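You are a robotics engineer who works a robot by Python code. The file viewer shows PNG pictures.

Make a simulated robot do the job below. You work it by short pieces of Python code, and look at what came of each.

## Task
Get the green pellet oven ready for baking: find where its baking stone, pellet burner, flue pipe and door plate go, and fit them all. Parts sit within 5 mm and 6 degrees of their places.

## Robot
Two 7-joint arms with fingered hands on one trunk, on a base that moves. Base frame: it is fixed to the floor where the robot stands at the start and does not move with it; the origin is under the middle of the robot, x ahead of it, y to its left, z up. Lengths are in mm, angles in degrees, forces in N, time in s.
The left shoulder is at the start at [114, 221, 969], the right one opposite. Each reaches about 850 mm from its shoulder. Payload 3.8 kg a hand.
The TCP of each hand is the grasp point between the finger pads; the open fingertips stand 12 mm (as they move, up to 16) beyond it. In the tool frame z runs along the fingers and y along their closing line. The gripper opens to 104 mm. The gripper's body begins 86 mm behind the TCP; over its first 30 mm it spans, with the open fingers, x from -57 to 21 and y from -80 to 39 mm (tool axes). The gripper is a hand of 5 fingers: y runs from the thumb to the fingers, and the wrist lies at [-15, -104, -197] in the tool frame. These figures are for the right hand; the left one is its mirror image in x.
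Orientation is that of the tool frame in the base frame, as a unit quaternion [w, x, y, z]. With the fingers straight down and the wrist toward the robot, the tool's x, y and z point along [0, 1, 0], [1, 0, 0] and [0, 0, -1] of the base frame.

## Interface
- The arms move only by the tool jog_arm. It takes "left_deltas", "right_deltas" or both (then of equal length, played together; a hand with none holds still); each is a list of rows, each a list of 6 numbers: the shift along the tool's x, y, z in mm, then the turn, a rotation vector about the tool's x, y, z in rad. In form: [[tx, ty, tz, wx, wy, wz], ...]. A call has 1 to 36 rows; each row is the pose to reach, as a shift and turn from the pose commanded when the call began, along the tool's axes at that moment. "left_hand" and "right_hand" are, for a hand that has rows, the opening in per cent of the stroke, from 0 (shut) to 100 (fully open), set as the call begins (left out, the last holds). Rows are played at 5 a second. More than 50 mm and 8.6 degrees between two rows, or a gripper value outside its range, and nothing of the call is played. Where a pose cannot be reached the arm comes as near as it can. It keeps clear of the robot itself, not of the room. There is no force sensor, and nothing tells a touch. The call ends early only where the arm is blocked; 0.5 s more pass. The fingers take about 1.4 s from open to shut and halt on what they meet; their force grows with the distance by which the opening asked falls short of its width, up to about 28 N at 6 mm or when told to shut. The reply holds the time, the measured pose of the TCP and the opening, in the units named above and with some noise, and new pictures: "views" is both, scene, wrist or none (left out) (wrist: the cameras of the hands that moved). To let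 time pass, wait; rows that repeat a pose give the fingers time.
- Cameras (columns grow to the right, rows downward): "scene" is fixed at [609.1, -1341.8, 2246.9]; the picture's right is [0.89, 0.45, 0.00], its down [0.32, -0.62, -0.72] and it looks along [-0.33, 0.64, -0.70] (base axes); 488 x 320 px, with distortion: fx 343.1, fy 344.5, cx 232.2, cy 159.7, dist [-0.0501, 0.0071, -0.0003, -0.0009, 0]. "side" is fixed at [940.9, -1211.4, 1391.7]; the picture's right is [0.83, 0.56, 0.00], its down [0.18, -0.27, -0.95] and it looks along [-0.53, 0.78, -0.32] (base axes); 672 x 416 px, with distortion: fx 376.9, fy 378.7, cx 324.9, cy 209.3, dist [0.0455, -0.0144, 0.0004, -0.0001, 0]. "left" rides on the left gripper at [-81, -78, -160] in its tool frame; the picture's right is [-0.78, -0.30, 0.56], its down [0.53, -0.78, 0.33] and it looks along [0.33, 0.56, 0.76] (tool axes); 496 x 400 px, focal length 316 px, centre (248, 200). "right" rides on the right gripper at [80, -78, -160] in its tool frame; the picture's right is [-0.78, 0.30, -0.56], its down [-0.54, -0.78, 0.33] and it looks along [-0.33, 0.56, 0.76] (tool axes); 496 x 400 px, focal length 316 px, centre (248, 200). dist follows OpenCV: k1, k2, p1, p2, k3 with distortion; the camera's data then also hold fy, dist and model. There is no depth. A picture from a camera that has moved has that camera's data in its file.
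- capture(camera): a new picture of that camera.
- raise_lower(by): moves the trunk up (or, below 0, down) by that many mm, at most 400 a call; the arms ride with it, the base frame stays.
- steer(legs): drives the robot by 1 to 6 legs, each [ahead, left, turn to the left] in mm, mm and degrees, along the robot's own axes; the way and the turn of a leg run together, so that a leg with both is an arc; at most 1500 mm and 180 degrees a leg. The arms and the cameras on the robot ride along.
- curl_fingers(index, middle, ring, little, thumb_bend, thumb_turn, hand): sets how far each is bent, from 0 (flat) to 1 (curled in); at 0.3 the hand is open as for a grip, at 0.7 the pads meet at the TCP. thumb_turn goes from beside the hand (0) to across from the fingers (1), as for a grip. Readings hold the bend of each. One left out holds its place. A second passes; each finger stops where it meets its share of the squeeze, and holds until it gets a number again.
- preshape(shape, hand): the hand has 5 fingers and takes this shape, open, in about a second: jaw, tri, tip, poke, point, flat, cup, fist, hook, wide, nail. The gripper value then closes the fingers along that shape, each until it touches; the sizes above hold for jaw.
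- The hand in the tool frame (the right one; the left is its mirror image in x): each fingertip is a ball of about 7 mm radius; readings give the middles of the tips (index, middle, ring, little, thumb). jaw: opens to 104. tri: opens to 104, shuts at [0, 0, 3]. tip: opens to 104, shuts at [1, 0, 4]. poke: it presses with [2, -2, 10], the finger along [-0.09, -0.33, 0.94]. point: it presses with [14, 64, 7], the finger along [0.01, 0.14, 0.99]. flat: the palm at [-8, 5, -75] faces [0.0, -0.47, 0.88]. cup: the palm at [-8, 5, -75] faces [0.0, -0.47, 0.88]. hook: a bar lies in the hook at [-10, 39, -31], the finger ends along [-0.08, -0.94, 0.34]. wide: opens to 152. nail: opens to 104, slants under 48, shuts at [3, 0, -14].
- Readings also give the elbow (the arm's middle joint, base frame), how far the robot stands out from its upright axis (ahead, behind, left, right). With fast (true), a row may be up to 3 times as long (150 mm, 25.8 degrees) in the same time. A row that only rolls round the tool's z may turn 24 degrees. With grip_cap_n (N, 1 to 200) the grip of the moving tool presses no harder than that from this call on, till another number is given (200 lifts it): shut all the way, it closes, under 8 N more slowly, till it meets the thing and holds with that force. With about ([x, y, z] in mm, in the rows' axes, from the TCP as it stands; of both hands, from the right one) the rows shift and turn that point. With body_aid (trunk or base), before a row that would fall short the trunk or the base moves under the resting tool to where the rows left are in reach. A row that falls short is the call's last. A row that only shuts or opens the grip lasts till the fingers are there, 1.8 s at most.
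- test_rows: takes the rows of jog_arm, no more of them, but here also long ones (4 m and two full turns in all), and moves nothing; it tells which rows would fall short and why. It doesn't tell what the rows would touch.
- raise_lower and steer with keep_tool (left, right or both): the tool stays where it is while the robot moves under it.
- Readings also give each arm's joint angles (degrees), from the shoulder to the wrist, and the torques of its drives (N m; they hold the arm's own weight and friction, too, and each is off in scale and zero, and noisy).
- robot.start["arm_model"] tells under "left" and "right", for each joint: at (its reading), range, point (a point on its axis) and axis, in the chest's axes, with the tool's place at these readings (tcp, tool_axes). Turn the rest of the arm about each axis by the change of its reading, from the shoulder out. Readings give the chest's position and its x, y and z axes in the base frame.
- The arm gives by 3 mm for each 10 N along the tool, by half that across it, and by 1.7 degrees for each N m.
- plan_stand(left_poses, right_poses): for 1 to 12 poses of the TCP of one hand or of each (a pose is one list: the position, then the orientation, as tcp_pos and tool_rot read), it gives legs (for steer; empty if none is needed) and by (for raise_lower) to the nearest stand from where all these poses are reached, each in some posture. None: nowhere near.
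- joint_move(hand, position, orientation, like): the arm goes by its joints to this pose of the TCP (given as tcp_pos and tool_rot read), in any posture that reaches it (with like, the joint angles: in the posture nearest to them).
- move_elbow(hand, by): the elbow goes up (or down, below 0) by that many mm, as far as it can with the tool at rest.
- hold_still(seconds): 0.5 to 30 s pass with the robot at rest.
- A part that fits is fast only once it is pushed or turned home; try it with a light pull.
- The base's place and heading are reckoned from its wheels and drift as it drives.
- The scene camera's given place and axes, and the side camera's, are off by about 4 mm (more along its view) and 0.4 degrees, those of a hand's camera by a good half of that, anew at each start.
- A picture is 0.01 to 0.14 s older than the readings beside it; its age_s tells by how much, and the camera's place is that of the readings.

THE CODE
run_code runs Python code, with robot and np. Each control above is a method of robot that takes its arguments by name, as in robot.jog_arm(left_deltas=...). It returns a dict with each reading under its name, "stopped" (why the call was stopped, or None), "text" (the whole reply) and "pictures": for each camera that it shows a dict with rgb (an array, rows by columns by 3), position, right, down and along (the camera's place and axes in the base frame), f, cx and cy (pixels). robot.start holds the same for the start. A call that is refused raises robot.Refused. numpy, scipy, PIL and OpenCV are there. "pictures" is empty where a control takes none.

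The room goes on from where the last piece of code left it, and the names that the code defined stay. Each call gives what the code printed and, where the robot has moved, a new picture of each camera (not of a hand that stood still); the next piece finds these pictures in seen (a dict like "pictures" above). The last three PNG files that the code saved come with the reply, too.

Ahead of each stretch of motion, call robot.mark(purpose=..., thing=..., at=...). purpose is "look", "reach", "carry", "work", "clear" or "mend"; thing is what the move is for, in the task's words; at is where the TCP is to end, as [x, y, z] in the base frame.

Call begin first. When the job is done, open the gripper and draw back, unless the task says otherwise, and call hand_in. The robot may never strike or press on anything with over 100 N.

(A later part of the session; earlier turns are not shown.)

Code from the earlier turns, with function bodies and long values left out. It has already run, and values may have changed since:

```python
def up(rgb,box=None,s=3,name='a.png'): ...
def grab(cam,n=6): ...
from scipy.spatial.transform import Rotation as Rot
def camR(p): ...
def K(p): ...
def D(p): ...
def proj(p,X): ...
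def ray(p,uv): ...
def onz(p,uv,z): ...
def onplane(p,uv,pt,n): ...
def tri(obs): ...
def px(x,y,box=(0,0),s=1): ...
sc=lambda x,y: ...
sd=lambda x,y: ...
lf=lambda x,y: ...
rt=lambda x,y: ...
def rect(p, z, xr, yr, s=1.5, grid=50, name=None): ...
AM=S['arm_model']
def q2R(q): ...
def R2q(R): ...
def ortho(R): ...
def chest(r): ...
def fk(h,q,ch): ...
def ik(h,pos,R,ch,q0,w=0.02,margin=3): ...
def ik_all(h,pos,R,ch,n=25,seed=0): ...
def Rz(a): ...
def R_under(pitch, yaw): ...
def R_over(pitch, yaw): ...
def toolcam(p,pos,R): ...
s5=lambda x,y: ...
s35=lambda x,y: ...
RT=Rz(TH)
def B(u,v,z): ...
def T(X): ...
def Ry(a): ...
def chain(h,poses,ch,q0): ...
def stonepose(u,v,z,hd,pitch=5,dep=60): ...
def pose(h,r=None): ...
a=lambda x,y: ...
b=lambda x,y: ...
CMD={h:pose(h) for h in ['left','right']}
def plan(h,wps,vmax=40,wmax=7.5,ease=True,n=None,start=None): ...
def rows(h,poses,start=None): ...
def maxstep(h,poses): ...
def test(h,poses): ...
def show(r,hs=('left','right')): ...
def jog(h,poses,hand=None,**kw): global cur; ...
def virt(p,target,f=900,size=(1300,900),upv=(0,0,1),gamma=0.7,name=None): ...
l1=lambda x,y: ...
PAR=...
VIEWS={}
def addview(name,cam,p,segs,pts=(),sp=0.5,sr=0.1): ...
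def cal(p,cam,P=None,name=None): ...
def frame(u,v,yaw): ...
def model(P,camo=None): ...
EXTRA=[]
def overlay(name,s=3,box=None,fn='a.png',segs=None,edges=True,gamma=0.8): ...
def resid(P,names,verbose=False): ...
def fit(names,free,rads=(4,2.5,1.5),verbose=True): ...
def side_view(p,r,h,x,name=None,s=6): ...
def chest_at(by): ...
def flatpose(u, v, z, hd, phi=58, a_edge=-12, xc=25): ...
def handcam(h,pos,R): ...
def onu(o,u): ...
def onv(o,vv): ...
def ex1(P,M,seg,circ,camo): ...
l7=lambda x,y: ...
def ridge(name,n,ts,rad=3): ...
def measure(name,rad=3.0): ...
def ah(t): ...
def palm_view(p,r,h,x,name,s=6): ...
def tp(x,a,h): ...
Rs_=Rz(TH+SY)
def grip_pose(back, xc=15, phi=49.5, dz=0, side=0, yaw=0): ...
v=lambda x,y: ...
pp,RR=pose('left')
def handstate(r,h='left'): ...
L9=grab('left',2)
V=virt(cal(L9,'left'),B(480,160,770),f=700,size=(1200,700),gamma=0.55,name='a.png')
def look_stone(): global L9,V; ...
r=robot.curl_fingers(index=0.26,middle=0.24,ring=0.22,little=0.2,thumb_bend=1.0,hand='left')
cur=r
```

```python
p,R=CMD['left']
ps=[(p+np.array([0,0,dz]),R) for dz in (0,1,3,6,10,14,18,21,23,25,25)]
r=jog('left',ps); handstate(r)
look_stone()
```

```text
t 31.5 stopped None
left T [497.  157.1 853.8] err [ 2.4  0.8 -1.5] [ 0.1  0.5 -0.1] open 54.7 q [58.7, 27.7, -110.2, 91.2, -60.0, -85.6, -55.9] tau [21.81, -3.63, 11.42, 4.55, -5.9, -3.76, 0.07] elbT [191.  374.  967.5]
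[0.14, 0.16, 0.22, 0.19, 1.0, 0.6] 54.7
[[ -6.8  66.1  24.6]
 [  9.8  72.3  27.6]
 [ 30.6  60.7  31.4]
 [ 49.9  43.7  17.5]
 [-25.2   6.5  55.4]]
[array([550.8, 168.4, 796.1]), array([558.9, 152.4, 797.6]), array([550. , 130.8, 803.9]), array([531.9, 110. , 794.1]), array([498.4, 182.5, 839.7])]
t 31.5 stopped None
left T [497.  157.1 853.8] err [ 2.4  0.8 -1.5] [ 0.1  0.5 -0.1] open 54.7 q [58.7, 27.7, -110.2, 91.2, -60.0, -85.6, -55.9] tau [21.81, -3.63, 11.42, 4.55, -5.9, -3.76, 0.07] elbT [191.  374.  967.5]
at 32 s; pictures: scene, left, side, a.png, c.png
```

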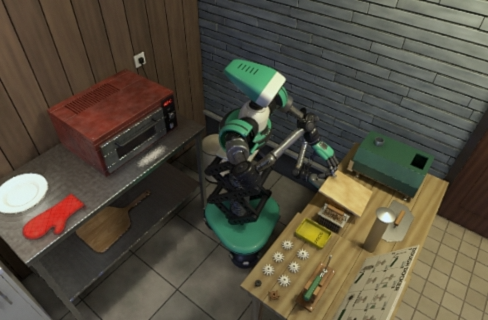

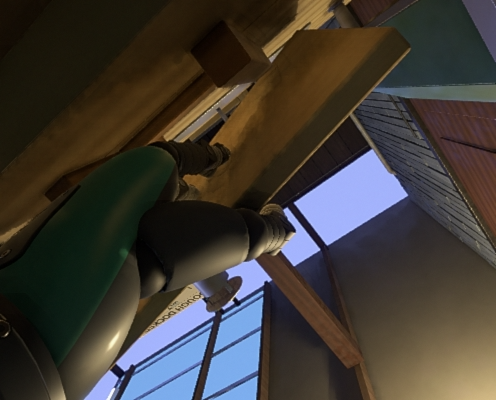

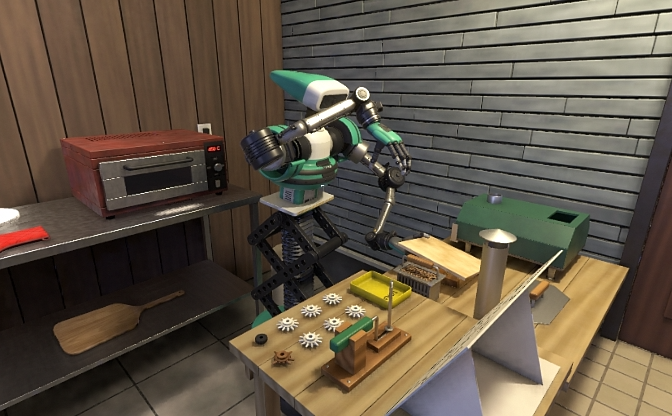

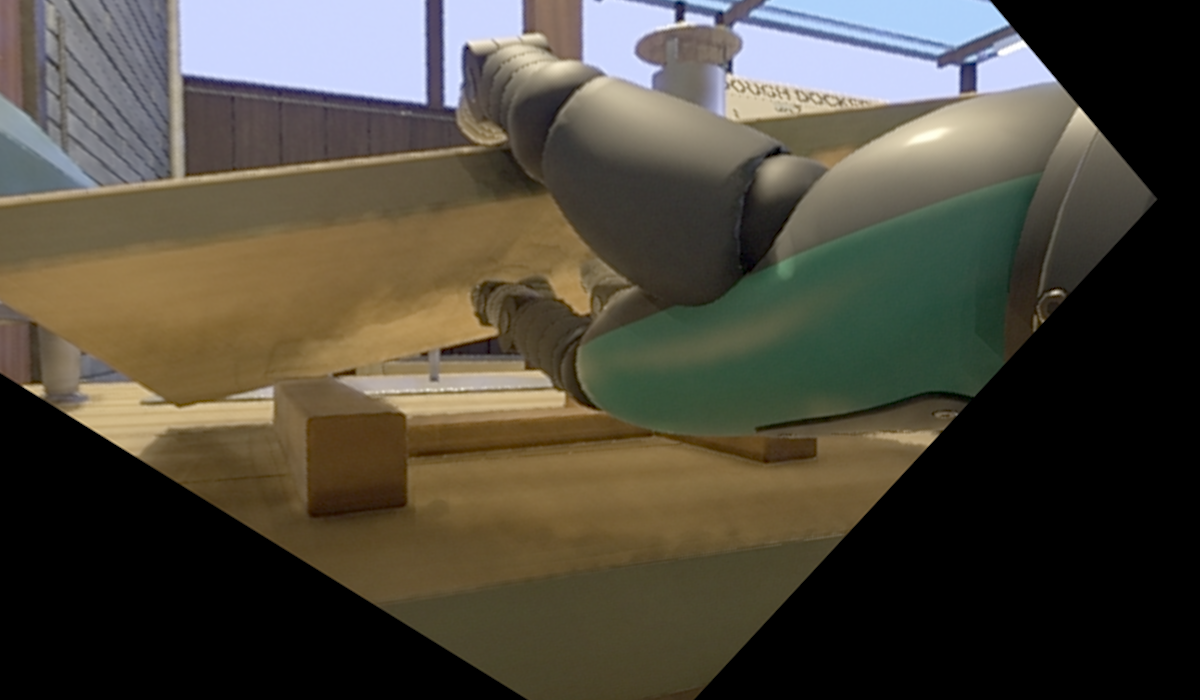

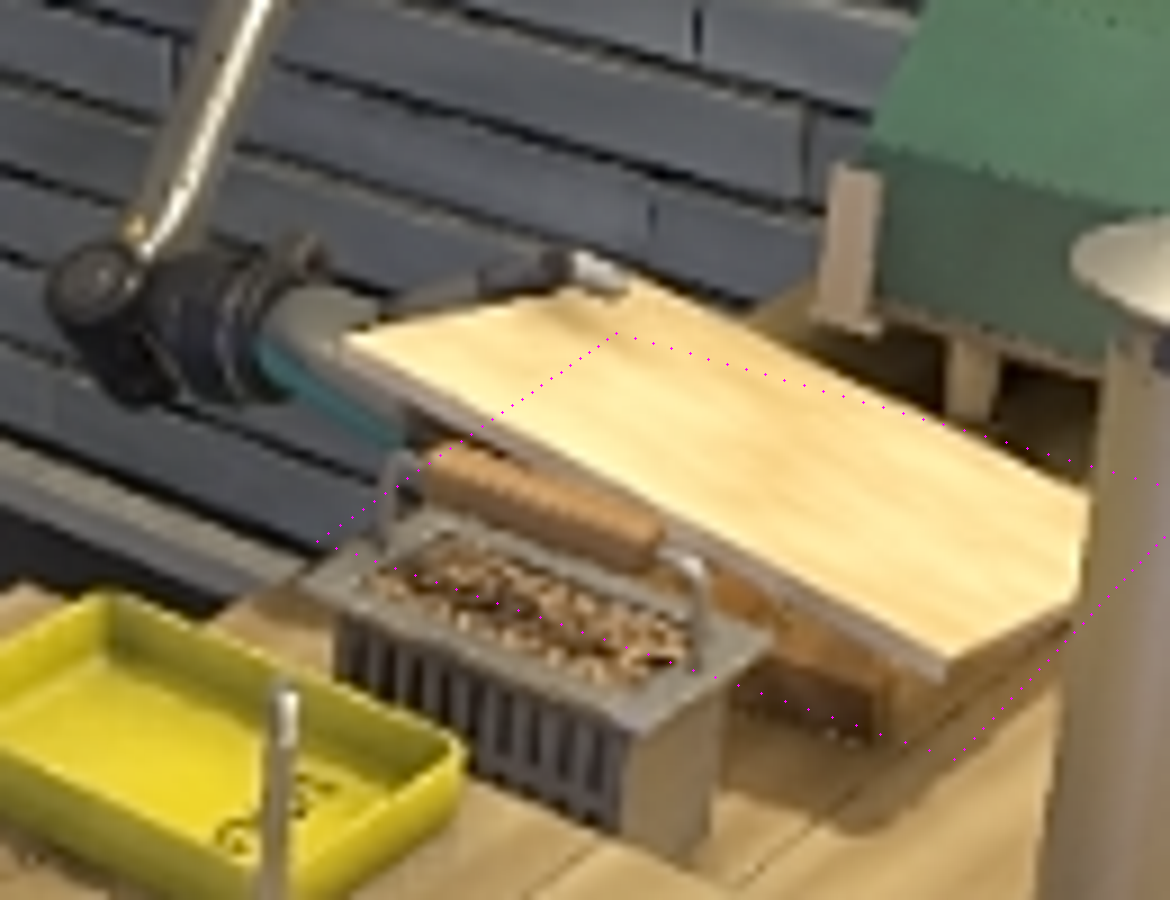

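```python
def axes_at(h,q,ch):
    m=AM[h]; R=np.eye(3); t=np.zeros(3); out=[]
    for i in range(7):
        a=np.array(m['axis'][i]); a=a/np.linalg.norm(a); p=np.array(m['point'][i])
        out.append((ch[1]@(R@p+t)+ch[0],ch[1]@R@a))
        Ri=Rot.from_rotvec(a*np.radians(q[i]-m['at'][i])).as_matrix(); t=t+R@(p-Ri@p); R=R@Ri
    return out
def unit_tau(h,r,X):
    return np.array([-(np.cross((X-p)/1000,[0,0,-1])@a) for p,a in axes_at(h,r[h+'_joint angles'],chest(r))])
d=np.array(cur['left_joint torques'])-np.array([10.8,0.1,4.8,3.6,-1.2,-0.75,0.04])
for u in (560,590):
    j=unit_tau('left',cur,B(u,145,800)); print(np.round(j*100)/100*100,d,(d/j))
# stone pose from the corners
SL,SW,ST=PAR['sL'],PAR['sW'],11.0
def stone_pts(c,R): # corners top: NR,NL,FL,FR ; bottom the same
    return [c+R@np.array([a*SL/2,b*SW/2,z]) for z in(ST/2,-ST/2) for a,b in((-1,-1),(-1,1),(1,1),(1,-1))]
SEG={'sn':(0,1),'sl':(1,2),'sf':(3,2),'sr':(0,3),'snb':(4,5),'slb':(5,6),'sfb':(7,6),'srb':(4,7)}
def ex2(P,M,seg,circ,camo):
    c=B(P['Su'],P['Sv'],P['Sz']); R=RT@Rot.from_euler('ZYX',[P['Sy'],P['Sp'],P['Sr']],degrees=True).as_matrix(); q=stone_pts(c,R)
    for k,(i,j) in SEG.items(): seg('S'+k[1:],q[i],q[j])
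EXTRA[:]=[ex1,ex2]
PAR.update(Su=592,Sv=150,Sz=803,Sy=4.6,Sp=13,Sr=-12)
addview('a','side',grab('side',4),[]); addview('b','right',grab('right',2),[]); addview('c','left',L9,[]); addview('d','scene',grab('scene',4),[])
VIEWS['a']['pts']=[(('Sr',0.),px(342,338,(360,205),9),0.5),(('Sr',1.),px(945,658,(360,205),9),0.5),(('Sl',0.),px(632,278,(360,205),9),0.7)]
VIEWS['c']['pts']=[(('Sl',0.),np.array([411,46.]),1),(('Slb',0.),np.array([394,27.]),1),(('Slb',1.),np.array([297,29.5]),1)]
SP=['Su','Sv','Sz','Sy','Sp','Sr']
fit(['a','c'],SP,rads=(2,))
overlay('b',2,fn='b.png',segs=['Sn','Sf','Sr','Sl']); overlay('c',2.5,fn='a.png',segs=['Sn','Snb','Slb','Sfb'],gamma=0.5)
def stone_now():
    return B(PAR['Su'],PAR['Sv'],PAR['Sz']),RT@Rot.from_euler('ZYX',[PAR['Sy'],PAR['Sp'],PAR['Sr']],degrees=True).as_matrix()
print([T(q) for q in stone_pts(*stone_now())[4:]])
```

```text
[ 52. -12.  37.  11. -22. -15.   0.] [11.  -3.7  6.6  0.9 -4.7 -3.   0. ] [21.  32.2 18.   8.4 21.2 19.8 18.2]
[ 55. -12.  39.  11. -25. -17.   0.] [11.  -3.7  6.6  0.9 -4.7 -3.   0. ] [19.9 31.2 17.2  8.8 19.1 17.8  7.7]
   pt [-0.1  0. ]
   pt [0.7 0.1]
   pt [-0.1 -0.1]
   pt [1.5 1.1]
   pt [-0.7 -1.3]
   pt [-0.5  0.3]
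Su=593.38(1.2) Sv=147.09(0.5) Sz=803.89(0.7) Sy=1.72(0.3) Sp=10.28(0.2) Sr=-12.56(0.3)
[array([478.7,  14.1, 849. ]), array([460.8, 270.3, 792.7]), array([706.2, 277.6, 748.2]), array([724.1,  21.5, 804.5])]
at 32 s; pictures: b.png, a.png
```

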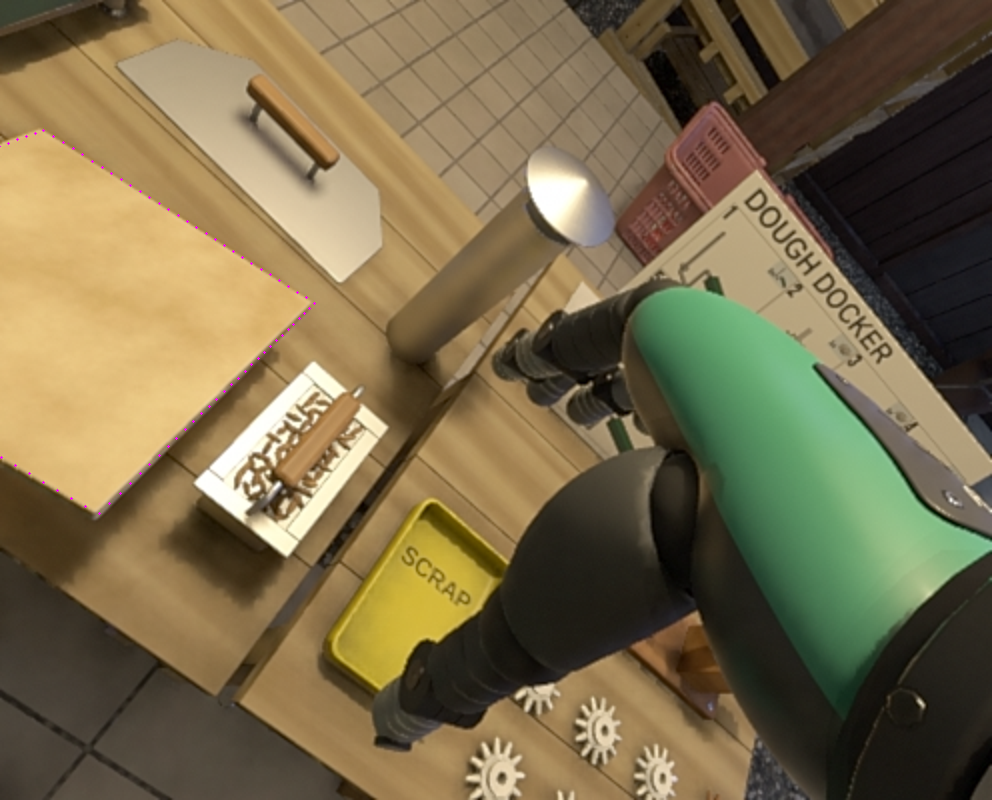

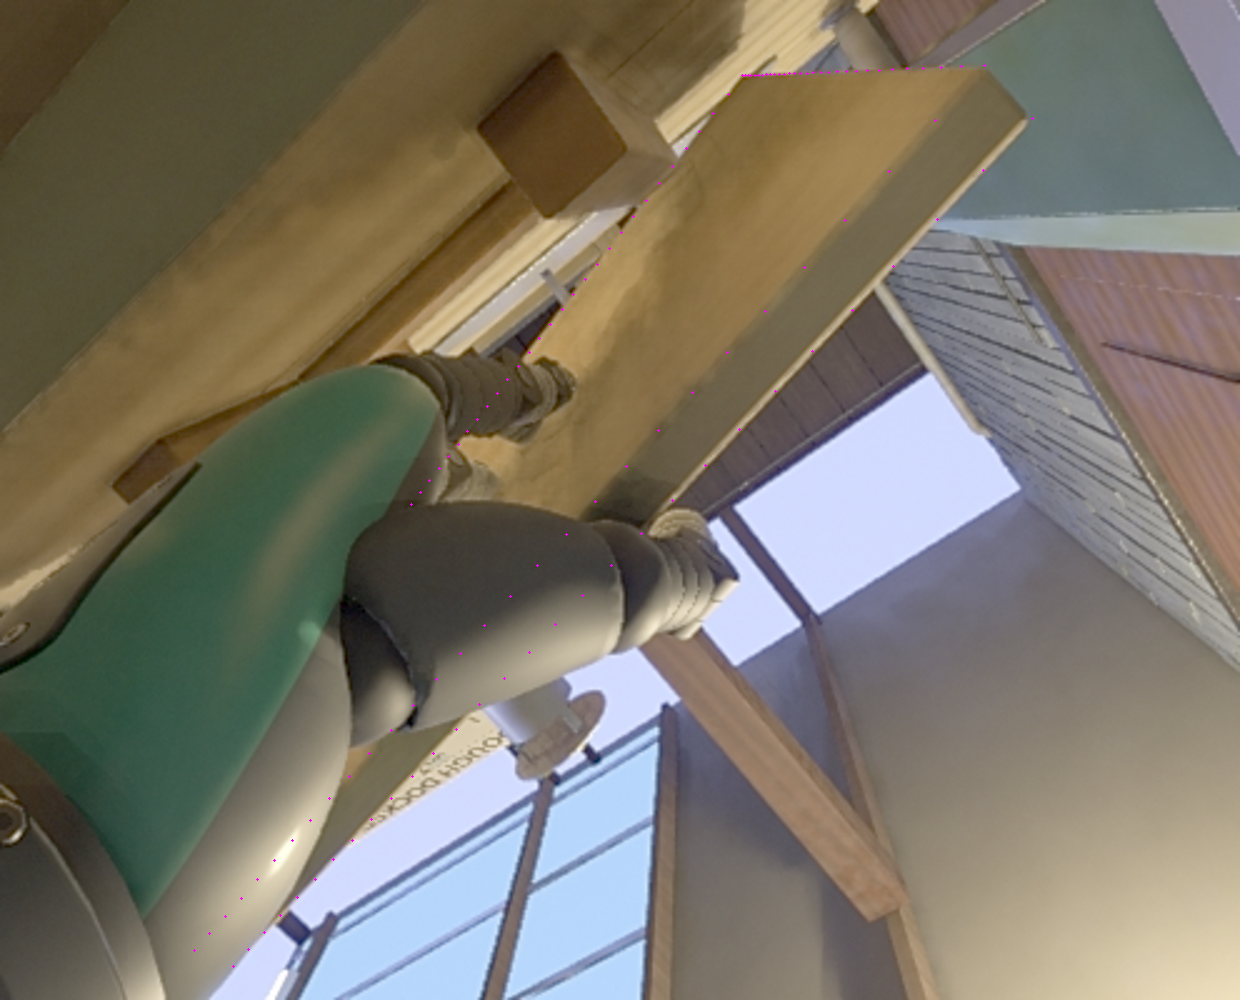

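```python
robot.mark(purpose='mend',thing='baking stone',at=list(map(float,CMD['left'][0]+Rs_@np.array([-86,0,-24]))))
p,R=CMD['left']
ps=plan('left',[(p+Rs_@np.array([-45,0,-5]),R),(p+Rs_@np.array([-78,0,-12]),R),(p+Rs_@np.array([-86,0,-24]),R)],vmax=8)
t_=test('left',ps)
if 'every row' in t_['text']:
    r=jog('left',ps); handstate(r); look_stone()
    addview('b','right',grab('right',2),[]); overlay('b',2,fn='b.png',segs=['sn','sf','sr'])
```

```text
test 14 [8.3 0. ] every row is in reach
left fingertips at the last pose, as now bent (base frame): [[487.0, 73.0, 774.0], [491.0, 56.0, 776.0], [478.0, 36.0, 782.0], [458.0, 19.0, 772.0], [437.0, 96.0, 818.0]]
t 35.4 stopped None
left T [408.6 150.  830.5] err [-0.3  0.6 -0.8] [ 0.2  0.2 -0.2] open 47.7 q [52.3, 29.7, -115.6, 97.3, -66.7, -95.8, -58.1] tau [16.34, -3.41, 9.4, 5.82, -5.77, -3.25, 0.08] elbT [158.6 378.1 944.6]
[0.15, 0.18, 0.23, 0.19, 1.0, 0.27] 47.7
[[ -7.5  65.5  25.9]
 [  7.3  70.3  28.8]
 [ 30.5  59.6  33.1]
 [ 49.9  43.7  17.5]
 [-41.7  12.7  29.8]]
[array([462.3, 162. , 774.6]), array([468.8, 147.6, 776.2]), array([461.2, 123.7, 782.7]), array([443.7, 102.9, 770.9]), array([409.2, 192.1, 790.1])]
t 35.4 stopped None
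left T [408.6 150.  830.5] err [-0.3  0.6 -0.8] [ 0.2  0.2 -0.2] open 47.7 q [52.3, 29.7, -115.6, 97.3, -66.7, -95.8, -58.1] tau [16.34, -3.41, 9.4, 5.82, -5.77, -3.25, 0.08] elbT [158.6 378.1 944.6]
at 35 s; pictures: scene, left, side, a.png, c.png, b.png
```

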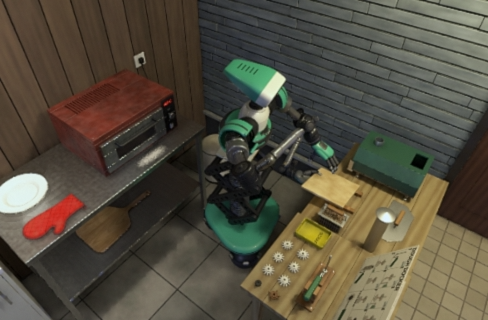

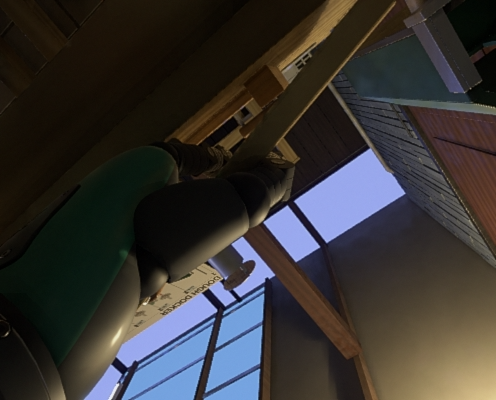

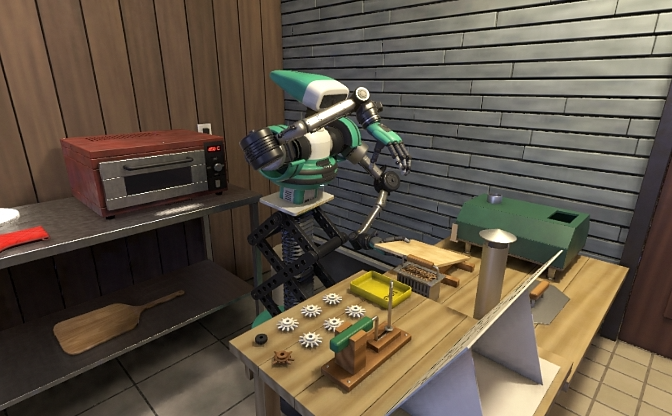

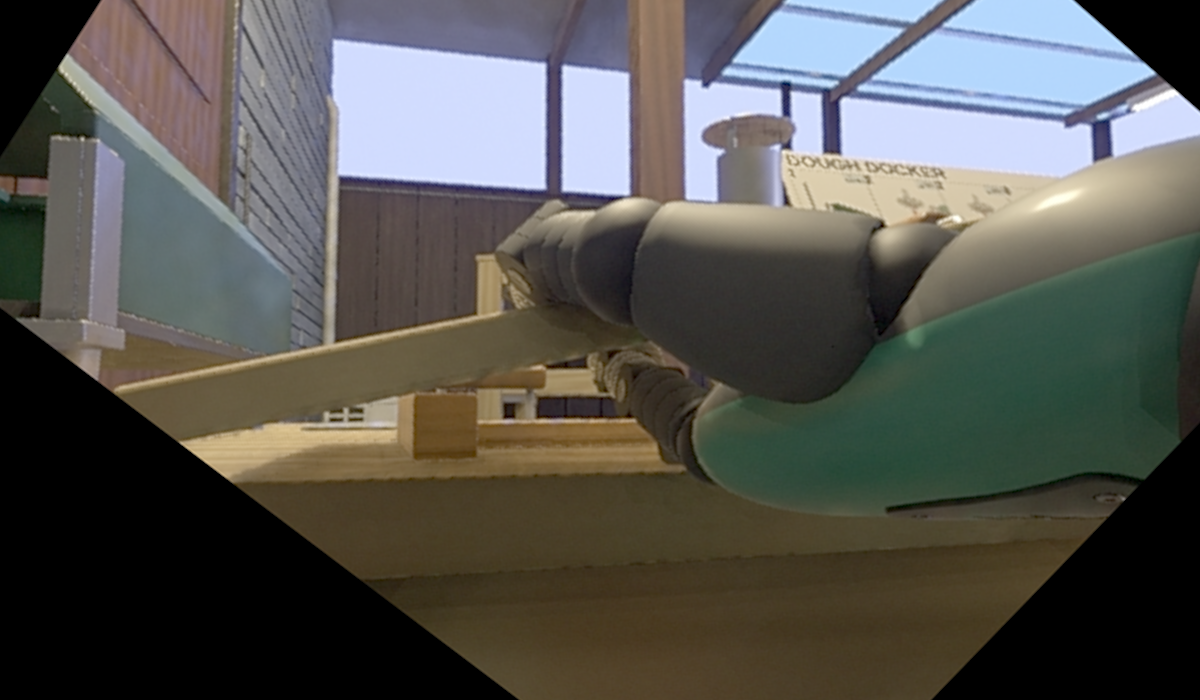

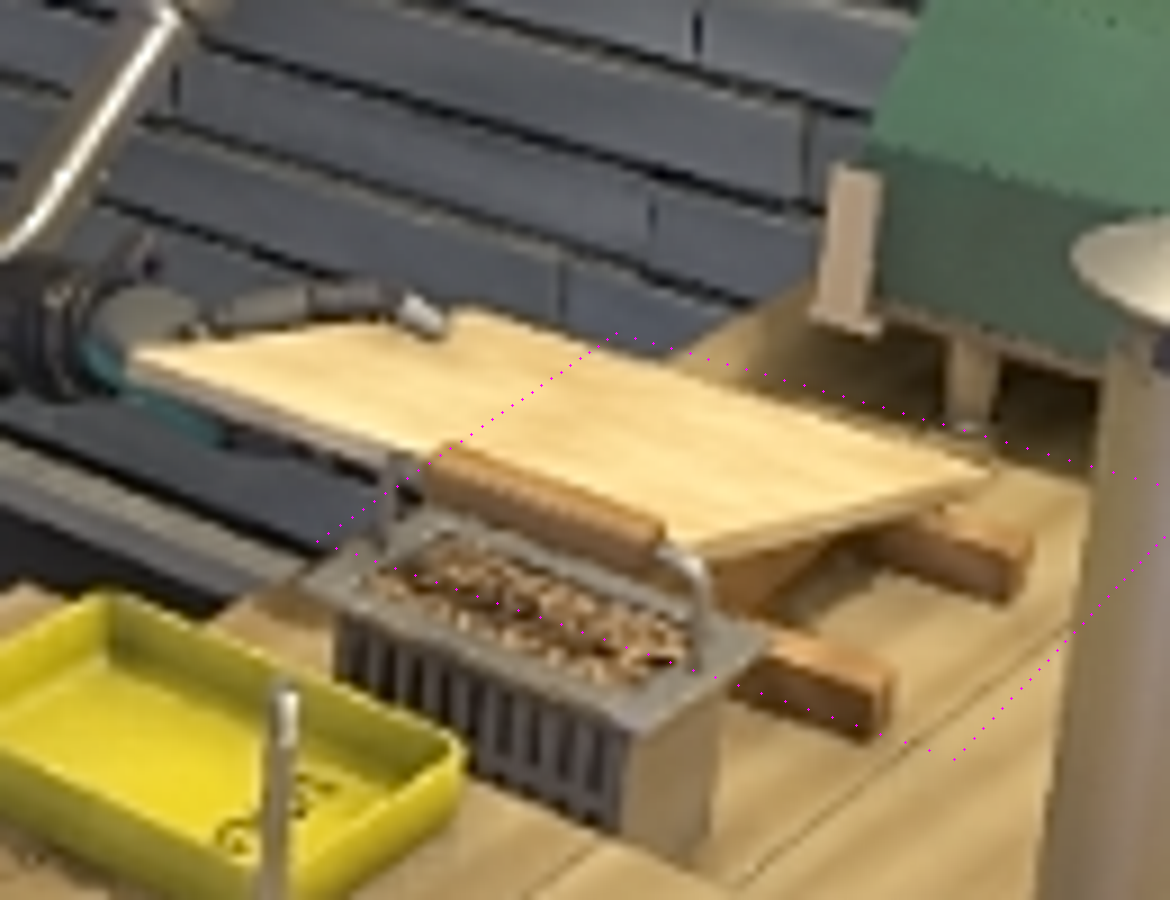

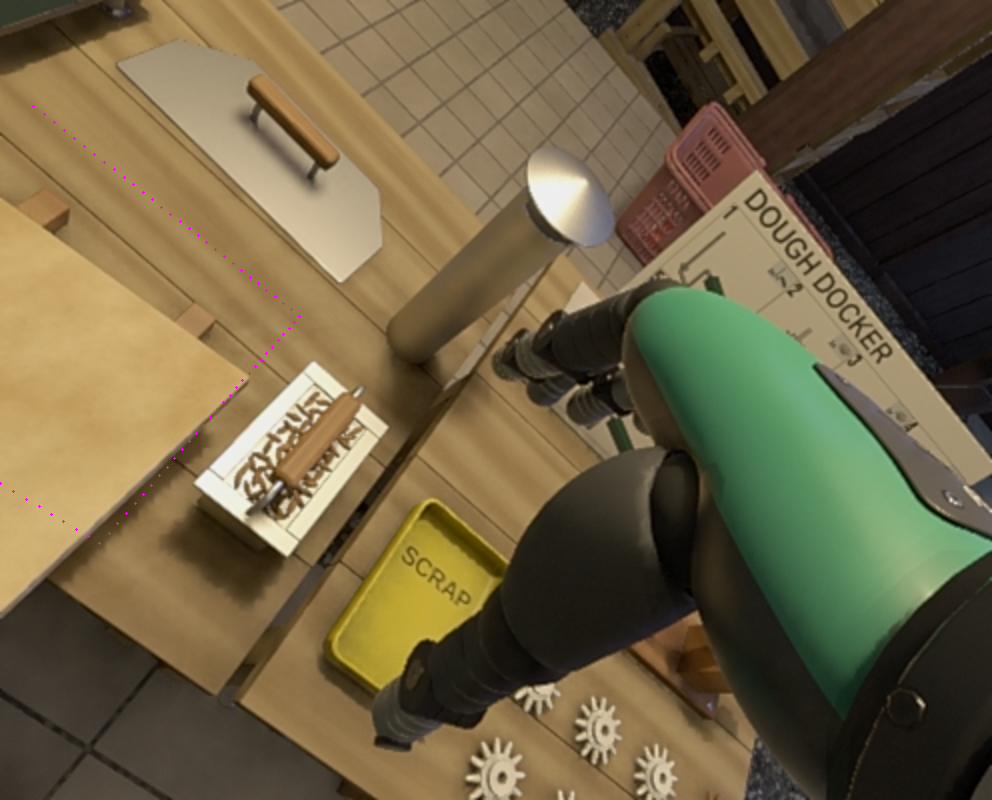

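```python
PAR.update(Su=505,Sv=142,Sz=790,Sy=3,Sp=1,Sr=-15)
addview('a','side',grab('side',5),[]); addview('b','right',grab('right',2),[]); addview('c','left',L9,[]); addview('d','scene',grab('scene',5),[])
c9=lambda x,y:px(x,y,(360,205),9)
VIEWS['a']['pts']=[(('Sr',0.),c9(128,352),0.5),(('Sl',0.),c9(472,305),0.7),(('Sl',1.),c9(995,463),0.7)]
VIEWS['b']['pts']=[(('Sr',1.),px(248,377,(0,0),2),0.5)]
fit(['a','b'],SP,rads=(2,),verbose=False)
VIEWS['a']['segs']=[('Sr',0.05,0.45),('Sl',0.1,0.9),('Sf',0.1,0.9),('Sn',0.05,0.5)]
VIEWS['b']['segs']=[('Sf',0.05,0.8),('Sr',0.2,0.95)]
VIEWS['c']['segs']=[('Sn',0.7,0.88),('Snb',0.65,0.85)]
VIEWS['d']['segs']=[('Sf',0.1,0.9),('Sl',0.4,0.9),('Sn',0.1,0.5)]
fit(['a','b','c','d'],SP,rads=(5,2.5,1.5))
overlay('a',9,(360,205,490,305),fn='b.png'); overlay('c',2.5,fn='a.png',segs=['Sn','Snb','Slb','Sfb'],gamma=0.5); overlay('d',9,(285,140,385,230),fn='c.png')
def stone_in_hand(r=None):
    c,R=stone_now(); p,Rt=pose('left',r); return Rt.T@(c-p),Rt.T@R
cs,Rs=stone_now(); print([T(q) for q in stone_pts(cs,Rs)[4:]])
ch_,Rh_=stone_in_hand()
print('centre (x,a,h)',ah(ch_),'rear edge underside',[ah(ch_+Rh_@np.array([-SL/2,b,-ST/2])) for b in (60,30,0,-30)])
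print('tips in stone frame',[Rh_.T@(np.array(t)-ch_) for t in cur['left_fingertips']])
print('batten corners in stone frame',[Rs.T@(B(*q)-cs) for q in [(512,223,764.5),(620,232,764.5)]])
```

```text
a  Sr:0.2/0.1 Sl:-0.1/0.2 Sf:-0.1/0.3 Sn:-0.0/0.2
   pt [-0.1  0.4]
   pt [-0.5  0.1]
   pt [-0.6  0.7]
b  Sf:-0.0/0.1 Sr:-0.0/0.1
   pt [1.2 0.1]
c  Sn:-0.4/0.5 Snb:1.4/0.5
d  Sf:-0.3/0.1 Sl:-0.2/0.2 Sn:-0.1/0.1
Su=504.60(0.4) Sv=144.03(0.3) Sz=788.32(0.4) Sy=-0.38(0.1) Sp=-0.84(0.2) Sr=-12.32(0.2)
[array([378.6,  15.3, 809.2]), array([381.2, 272.1, 753.1]), array([630.7, 270.4, 756.7]), array([628.1,  13.6, 812.8])]
centre (x,a,h) [ 13.6 102.2  48.4] rear edge underside [array([-54.1,  -9.6,   2.4]), array([-24.9, -13.5,   8.2]), array([  4.3, -17.5,  14. ]), array([ 33.4, -21.4,  19.7])]
tips in stone frame [array([-42.6,  20. ,  -9.1]), array([-36. ,   5.7, -10.6]), array([-43.4, -19.1,  -9.3]), array([-60.9, -37. , -25. ]), array([-95.7,  45.6,  13.2])]
batten corners in stone frame [array([ 6.5, 82.3, -6.5]), array([114.4,  92.1,  -6. ])]
at 35 s; pictures: b.png, a.png, c.png
```

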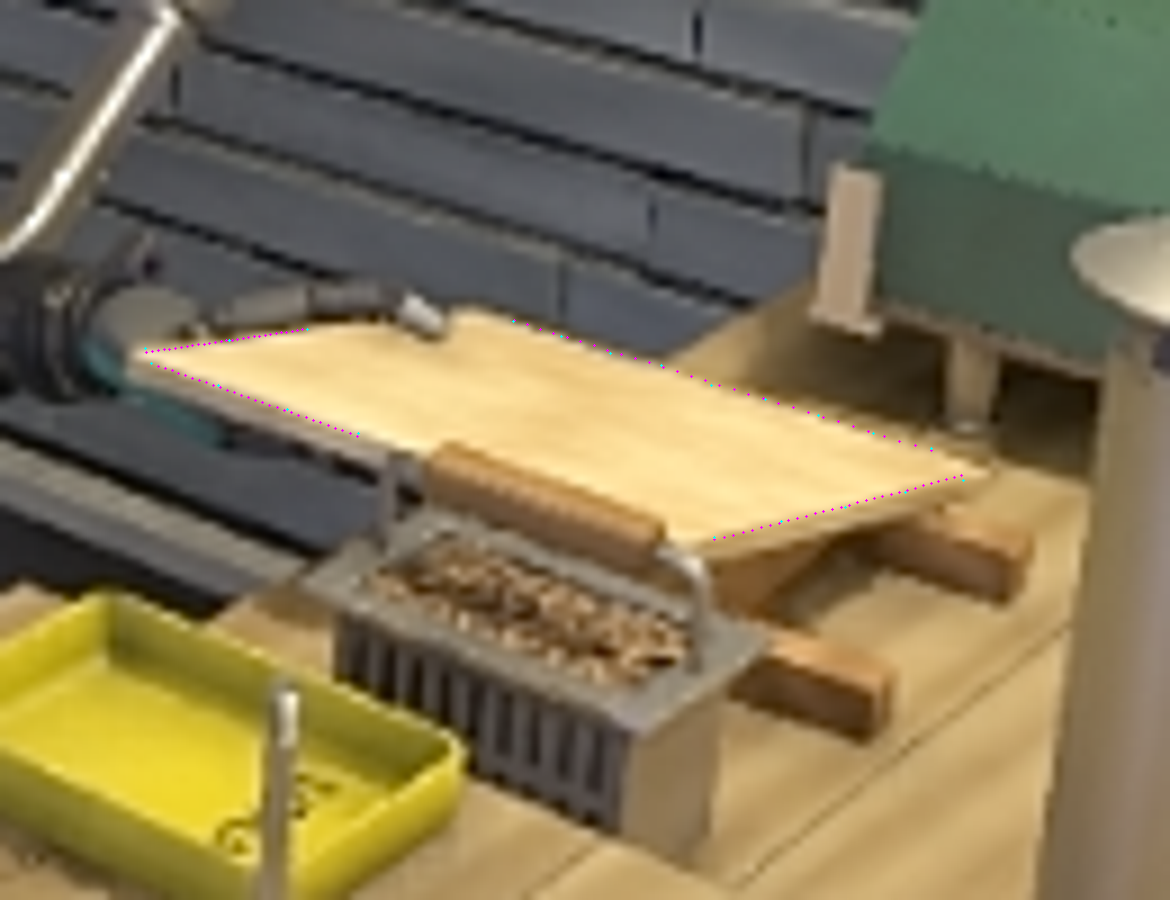

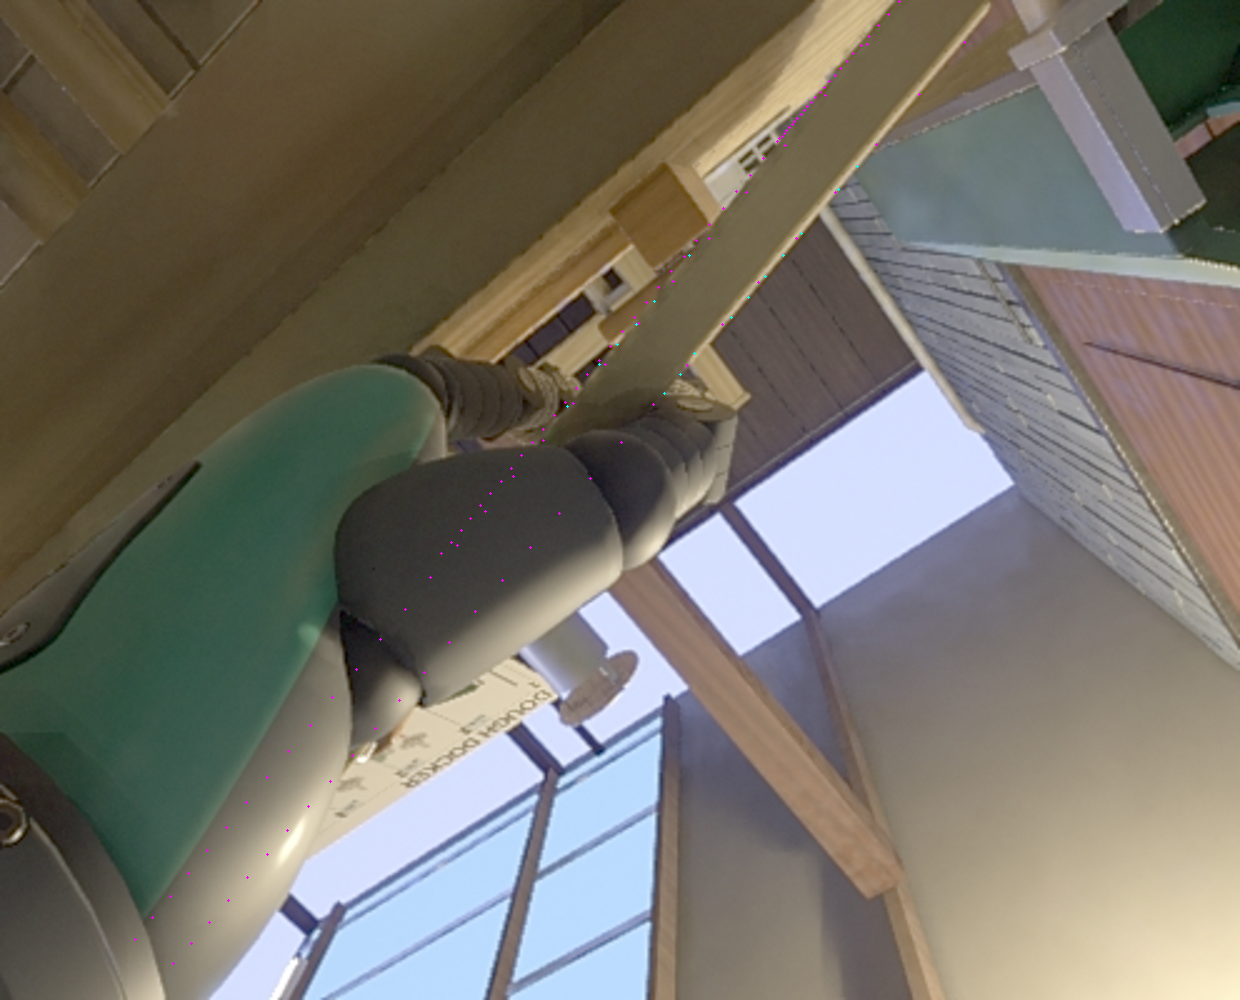

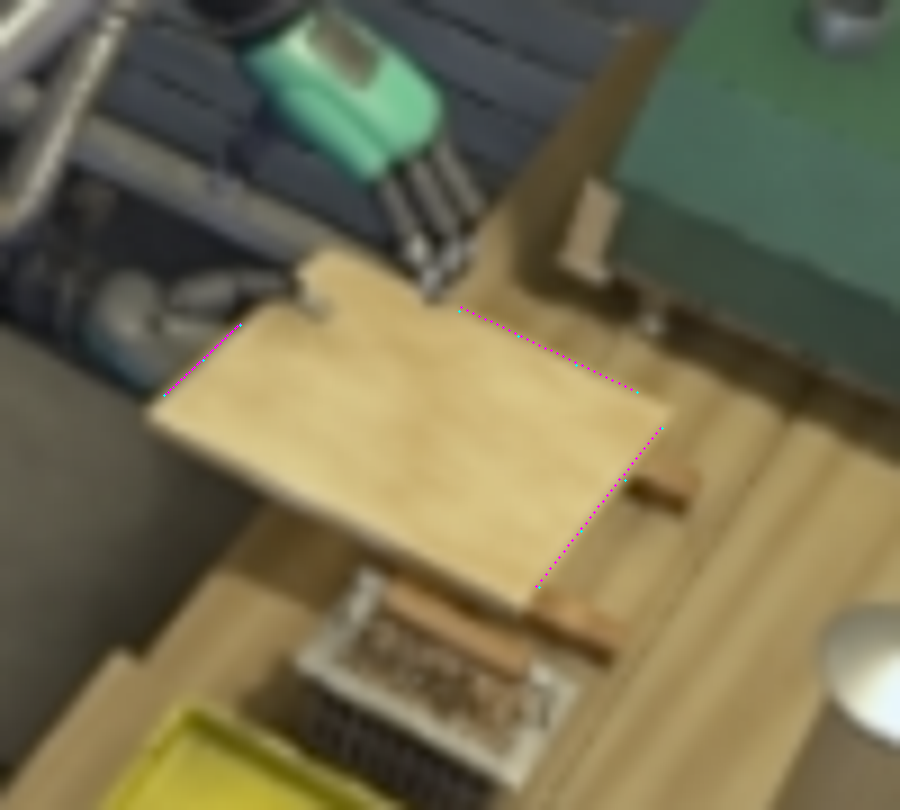

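```python
r=robot.curl_fingers(index=0.02,middle=0.02,ring=0.01,little=0.0,thumb_bend=0.62,hand='left'); cur=r; handstate(r)
look_stone()
addview('b','right',grab('right',2),[]); overlay('b',2,fn='b.png',segs=['sn','sf','sr'])
```

```text
[0.02, 0.03, 0.0, 0.03, 0.39, 0.29] 119.2
[[-10.   72.1   5.1]
 [  8.   82.8   5.9]
 [ 34.4  75.1   0.8]
 [ 60.1  48.4   3.8]
 [-82.6 -30.2  51.8]]
[array([465.4, 166.2, 752.5]), array([477.6, 149.1, 751.1]), array([471.1, 122.1, 747.7]), array([447.8,  94.4, 756.3]), array([369.9, 231.1, 820. ])]
t 37.4 stopped None
left T [409.6 151.5 829.9] err [ 0.8  2.1 -1.4] [ 0.  -0.2  0.1] open 119.2 q [52.3, 29.8, -115.5, 97.0, -67.1, -95.9, -57.8] tau [9.68, -0.32, 4.42, 3.99, -1.02, -0.28, 0.04] elbT [158.6 378.1 944.6]
at 38 s; pictures: scene, left, side, a.png, c.png, b.png
```

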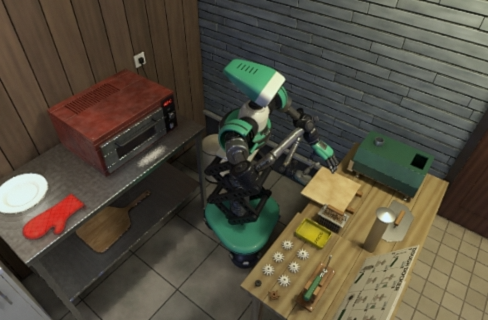

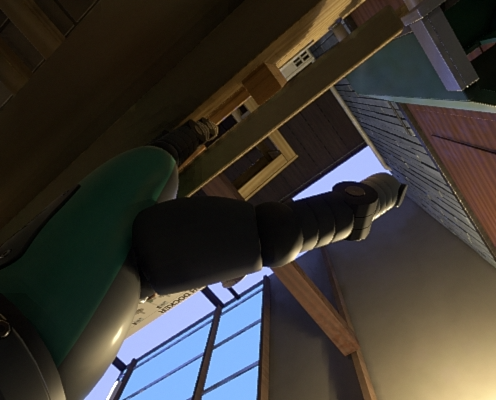

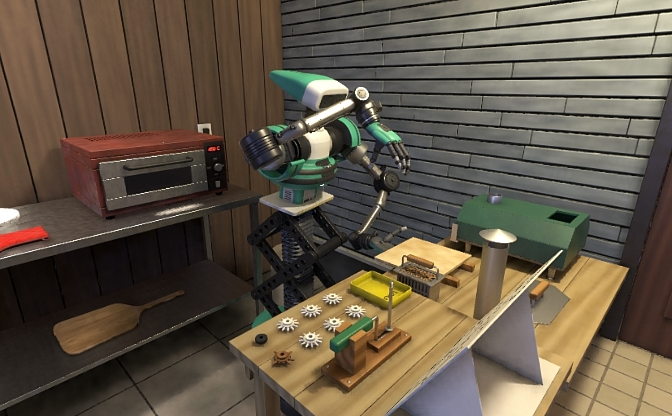

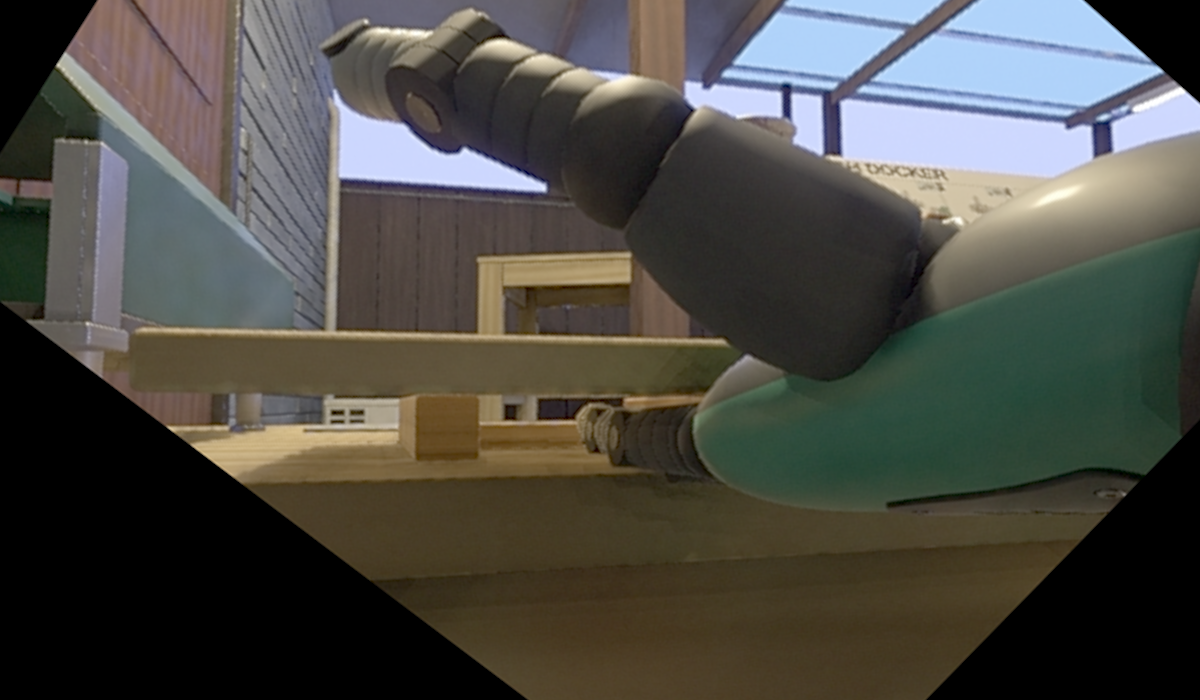

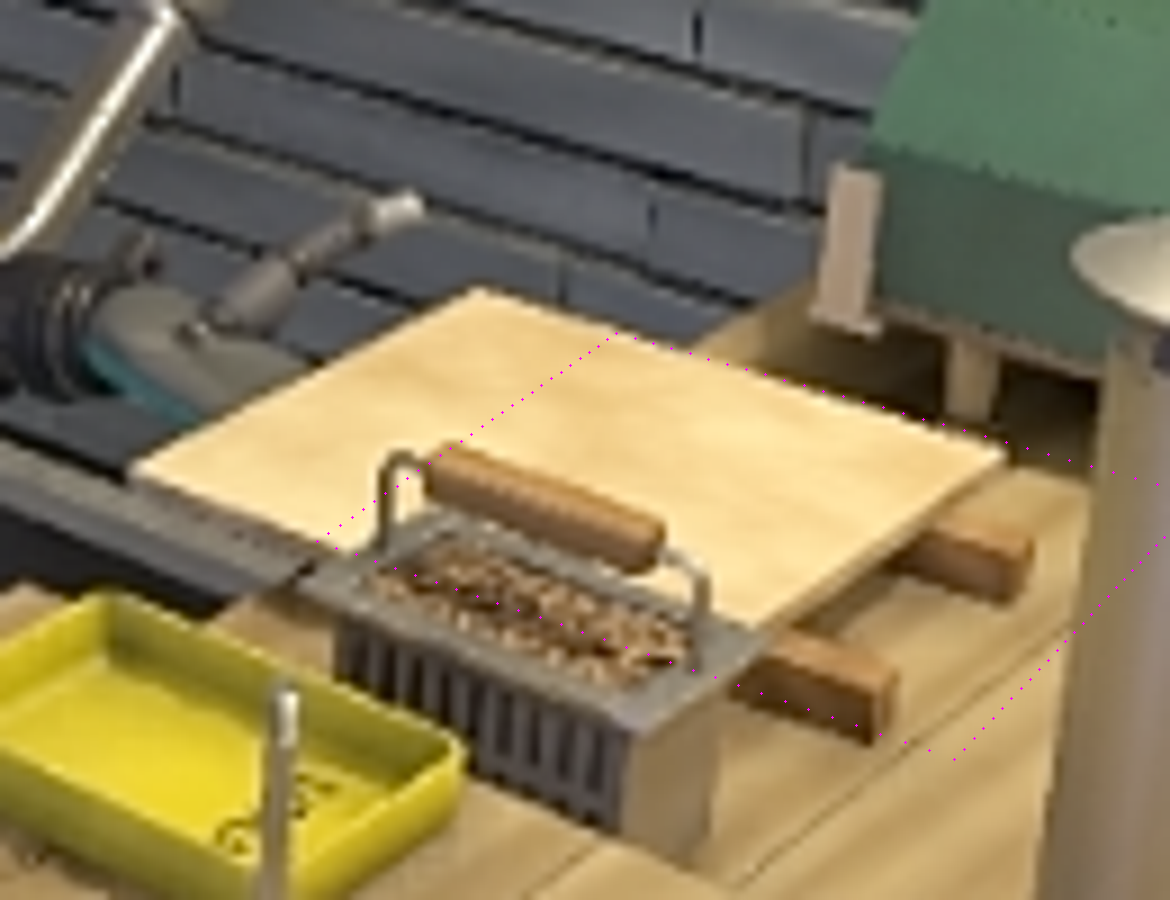

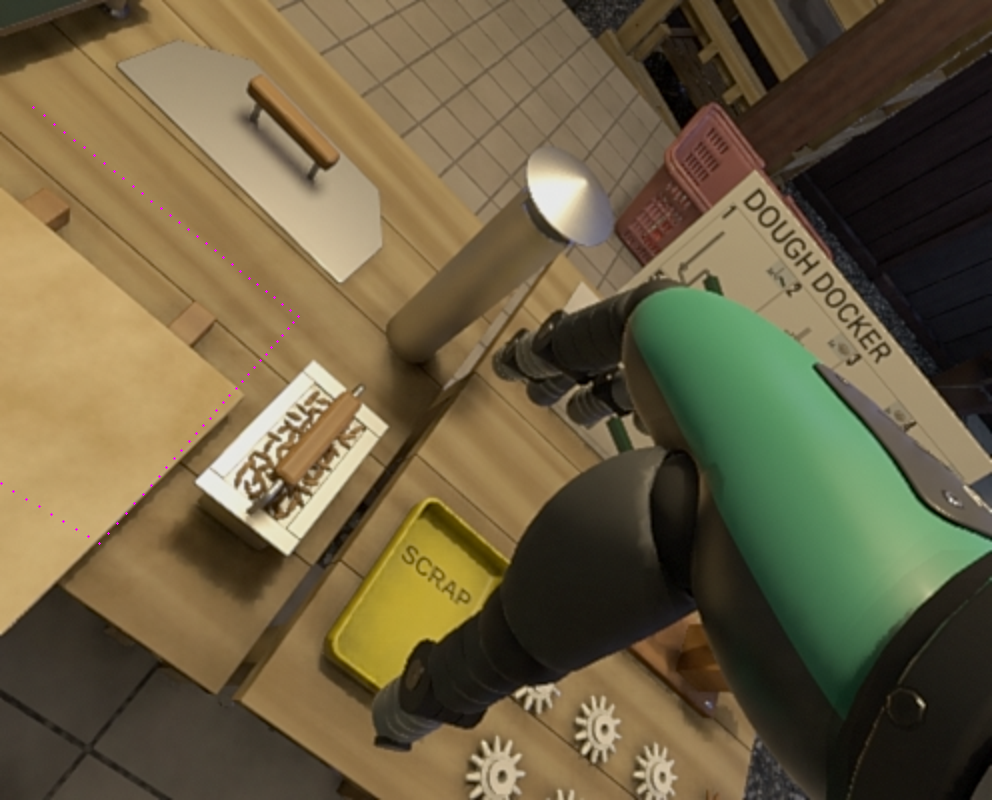

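```python
PAR.update(Su=512,Sv=145,Sz=770.3,Sy=0,Sp=0,Sr=0)
addview('a','side',grab('side',5),[]); addview('b','right',grab('right',2),[]); addview('c','left',L9,[]); addview('d','scene',grab('scene',5),[])
VIEWS['a']['pts']=[(('Sr',0.),c9(132,468),0.7),(('Sl',0.),c9(478,286),0.7),(('Sl',1.),c9(1008,453),0.7)]
VIEWS['b']['pts']=[(('Sr',1.),px(243,396,(0,0),2),0.5)]
fit(['a','b'],SP,rads=(2,),verbose=False)
VIEWS['a']['segs']=[('Sr',0.05,0.3),('Sl',0.1,0.9),('Sf',0.2,0.9),('Sn',0.05,0.9)]
VIEWS['b']['segs']=[('Sf',0.05,0.8),('Sr',0.1,0.95)]
VIEWS['c']['segs']=[('Sn',0.62,0.95),('Snb',0.6,0.95)]
VIEWS['d']['segs']=[('Sf',0.1,0.9),('Sl',0.5,0.9),('Sn',0.1,0.9),('Sr',0.05,0.4)]
fit(['a','b','c','d'],SP,rads=(5,2.5,1.5))
overlay('c',2.5,fn='a.png',segs=['Sn','Snb','Slb','Sfb'],gamma=0.5)
def report():
    cs,Rs=stone_now(); print('underside corners',[T(q) for q in stone_pts(cs,Rs)[4:]])
    ch_,Rh_=stone_in_hand()
    print('centre (x,a,h)',ah(ch_),'rear edge underside',[ah(ch_+Rh_@np.array([-SL/2,b,-ST/2])) for b in (60,30,0,-30)])
    print('tips in stone frame',[Rh_.T@(np.array(t)-ch_) for t in cur['left_fingertips']])
report()
```

```text
a  Sr:-0.2/0.1 Sl:0.0/0.1 Sf:0.1/0.1 Sn:-0.1/0.0
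   pt [-0.3 -0.2]
   pt [0.1 0.1]
   pt [-0.2 -0. ]
b  Sf:-0.1/0.1 Sr:0.0/0.2
   pt [ 1.7 -0.5]
c  Sn:-0.0/0.2
d  Sf:-0.2/0.1 Sl:-0.1/0.1 Sn:-0.1/0.1 Sr:-0.5/0.1
Su=511.63(0.3) Sv=142.35(0.2) Sz=770.31(0.4) Sy=0.08(0.1) Sp=-0.25(0.2) Sr=0.00(0.1)
underside corners [array([387.1,  10.7, 764.2]), array([386.7, 273.6, 764.3]), array([636.2, 274. , 765.4]), array([636.6,  11.1, 765.4])]
centre (x,a,h) [ 17.6 111.3  31.9] rear edge underside [array([-52.4,  -4.1,   0.4]), array([-22.5,  -6.5,  -0.1]), array([ 7.4, -8.8, -0.6]), array([ 37.3, -11.2,  -1.1])]
tips in stone frame [array([-46.2,  23.9, -17.6]), array([-34.1,   6.8, -19.1]), array([-40.6, -20.2, -22.5]), array([-63.9, -47.9, -13.7]), array([-141.4,   89. ,   50.4])]
at 38 s; pictures: a.png
```

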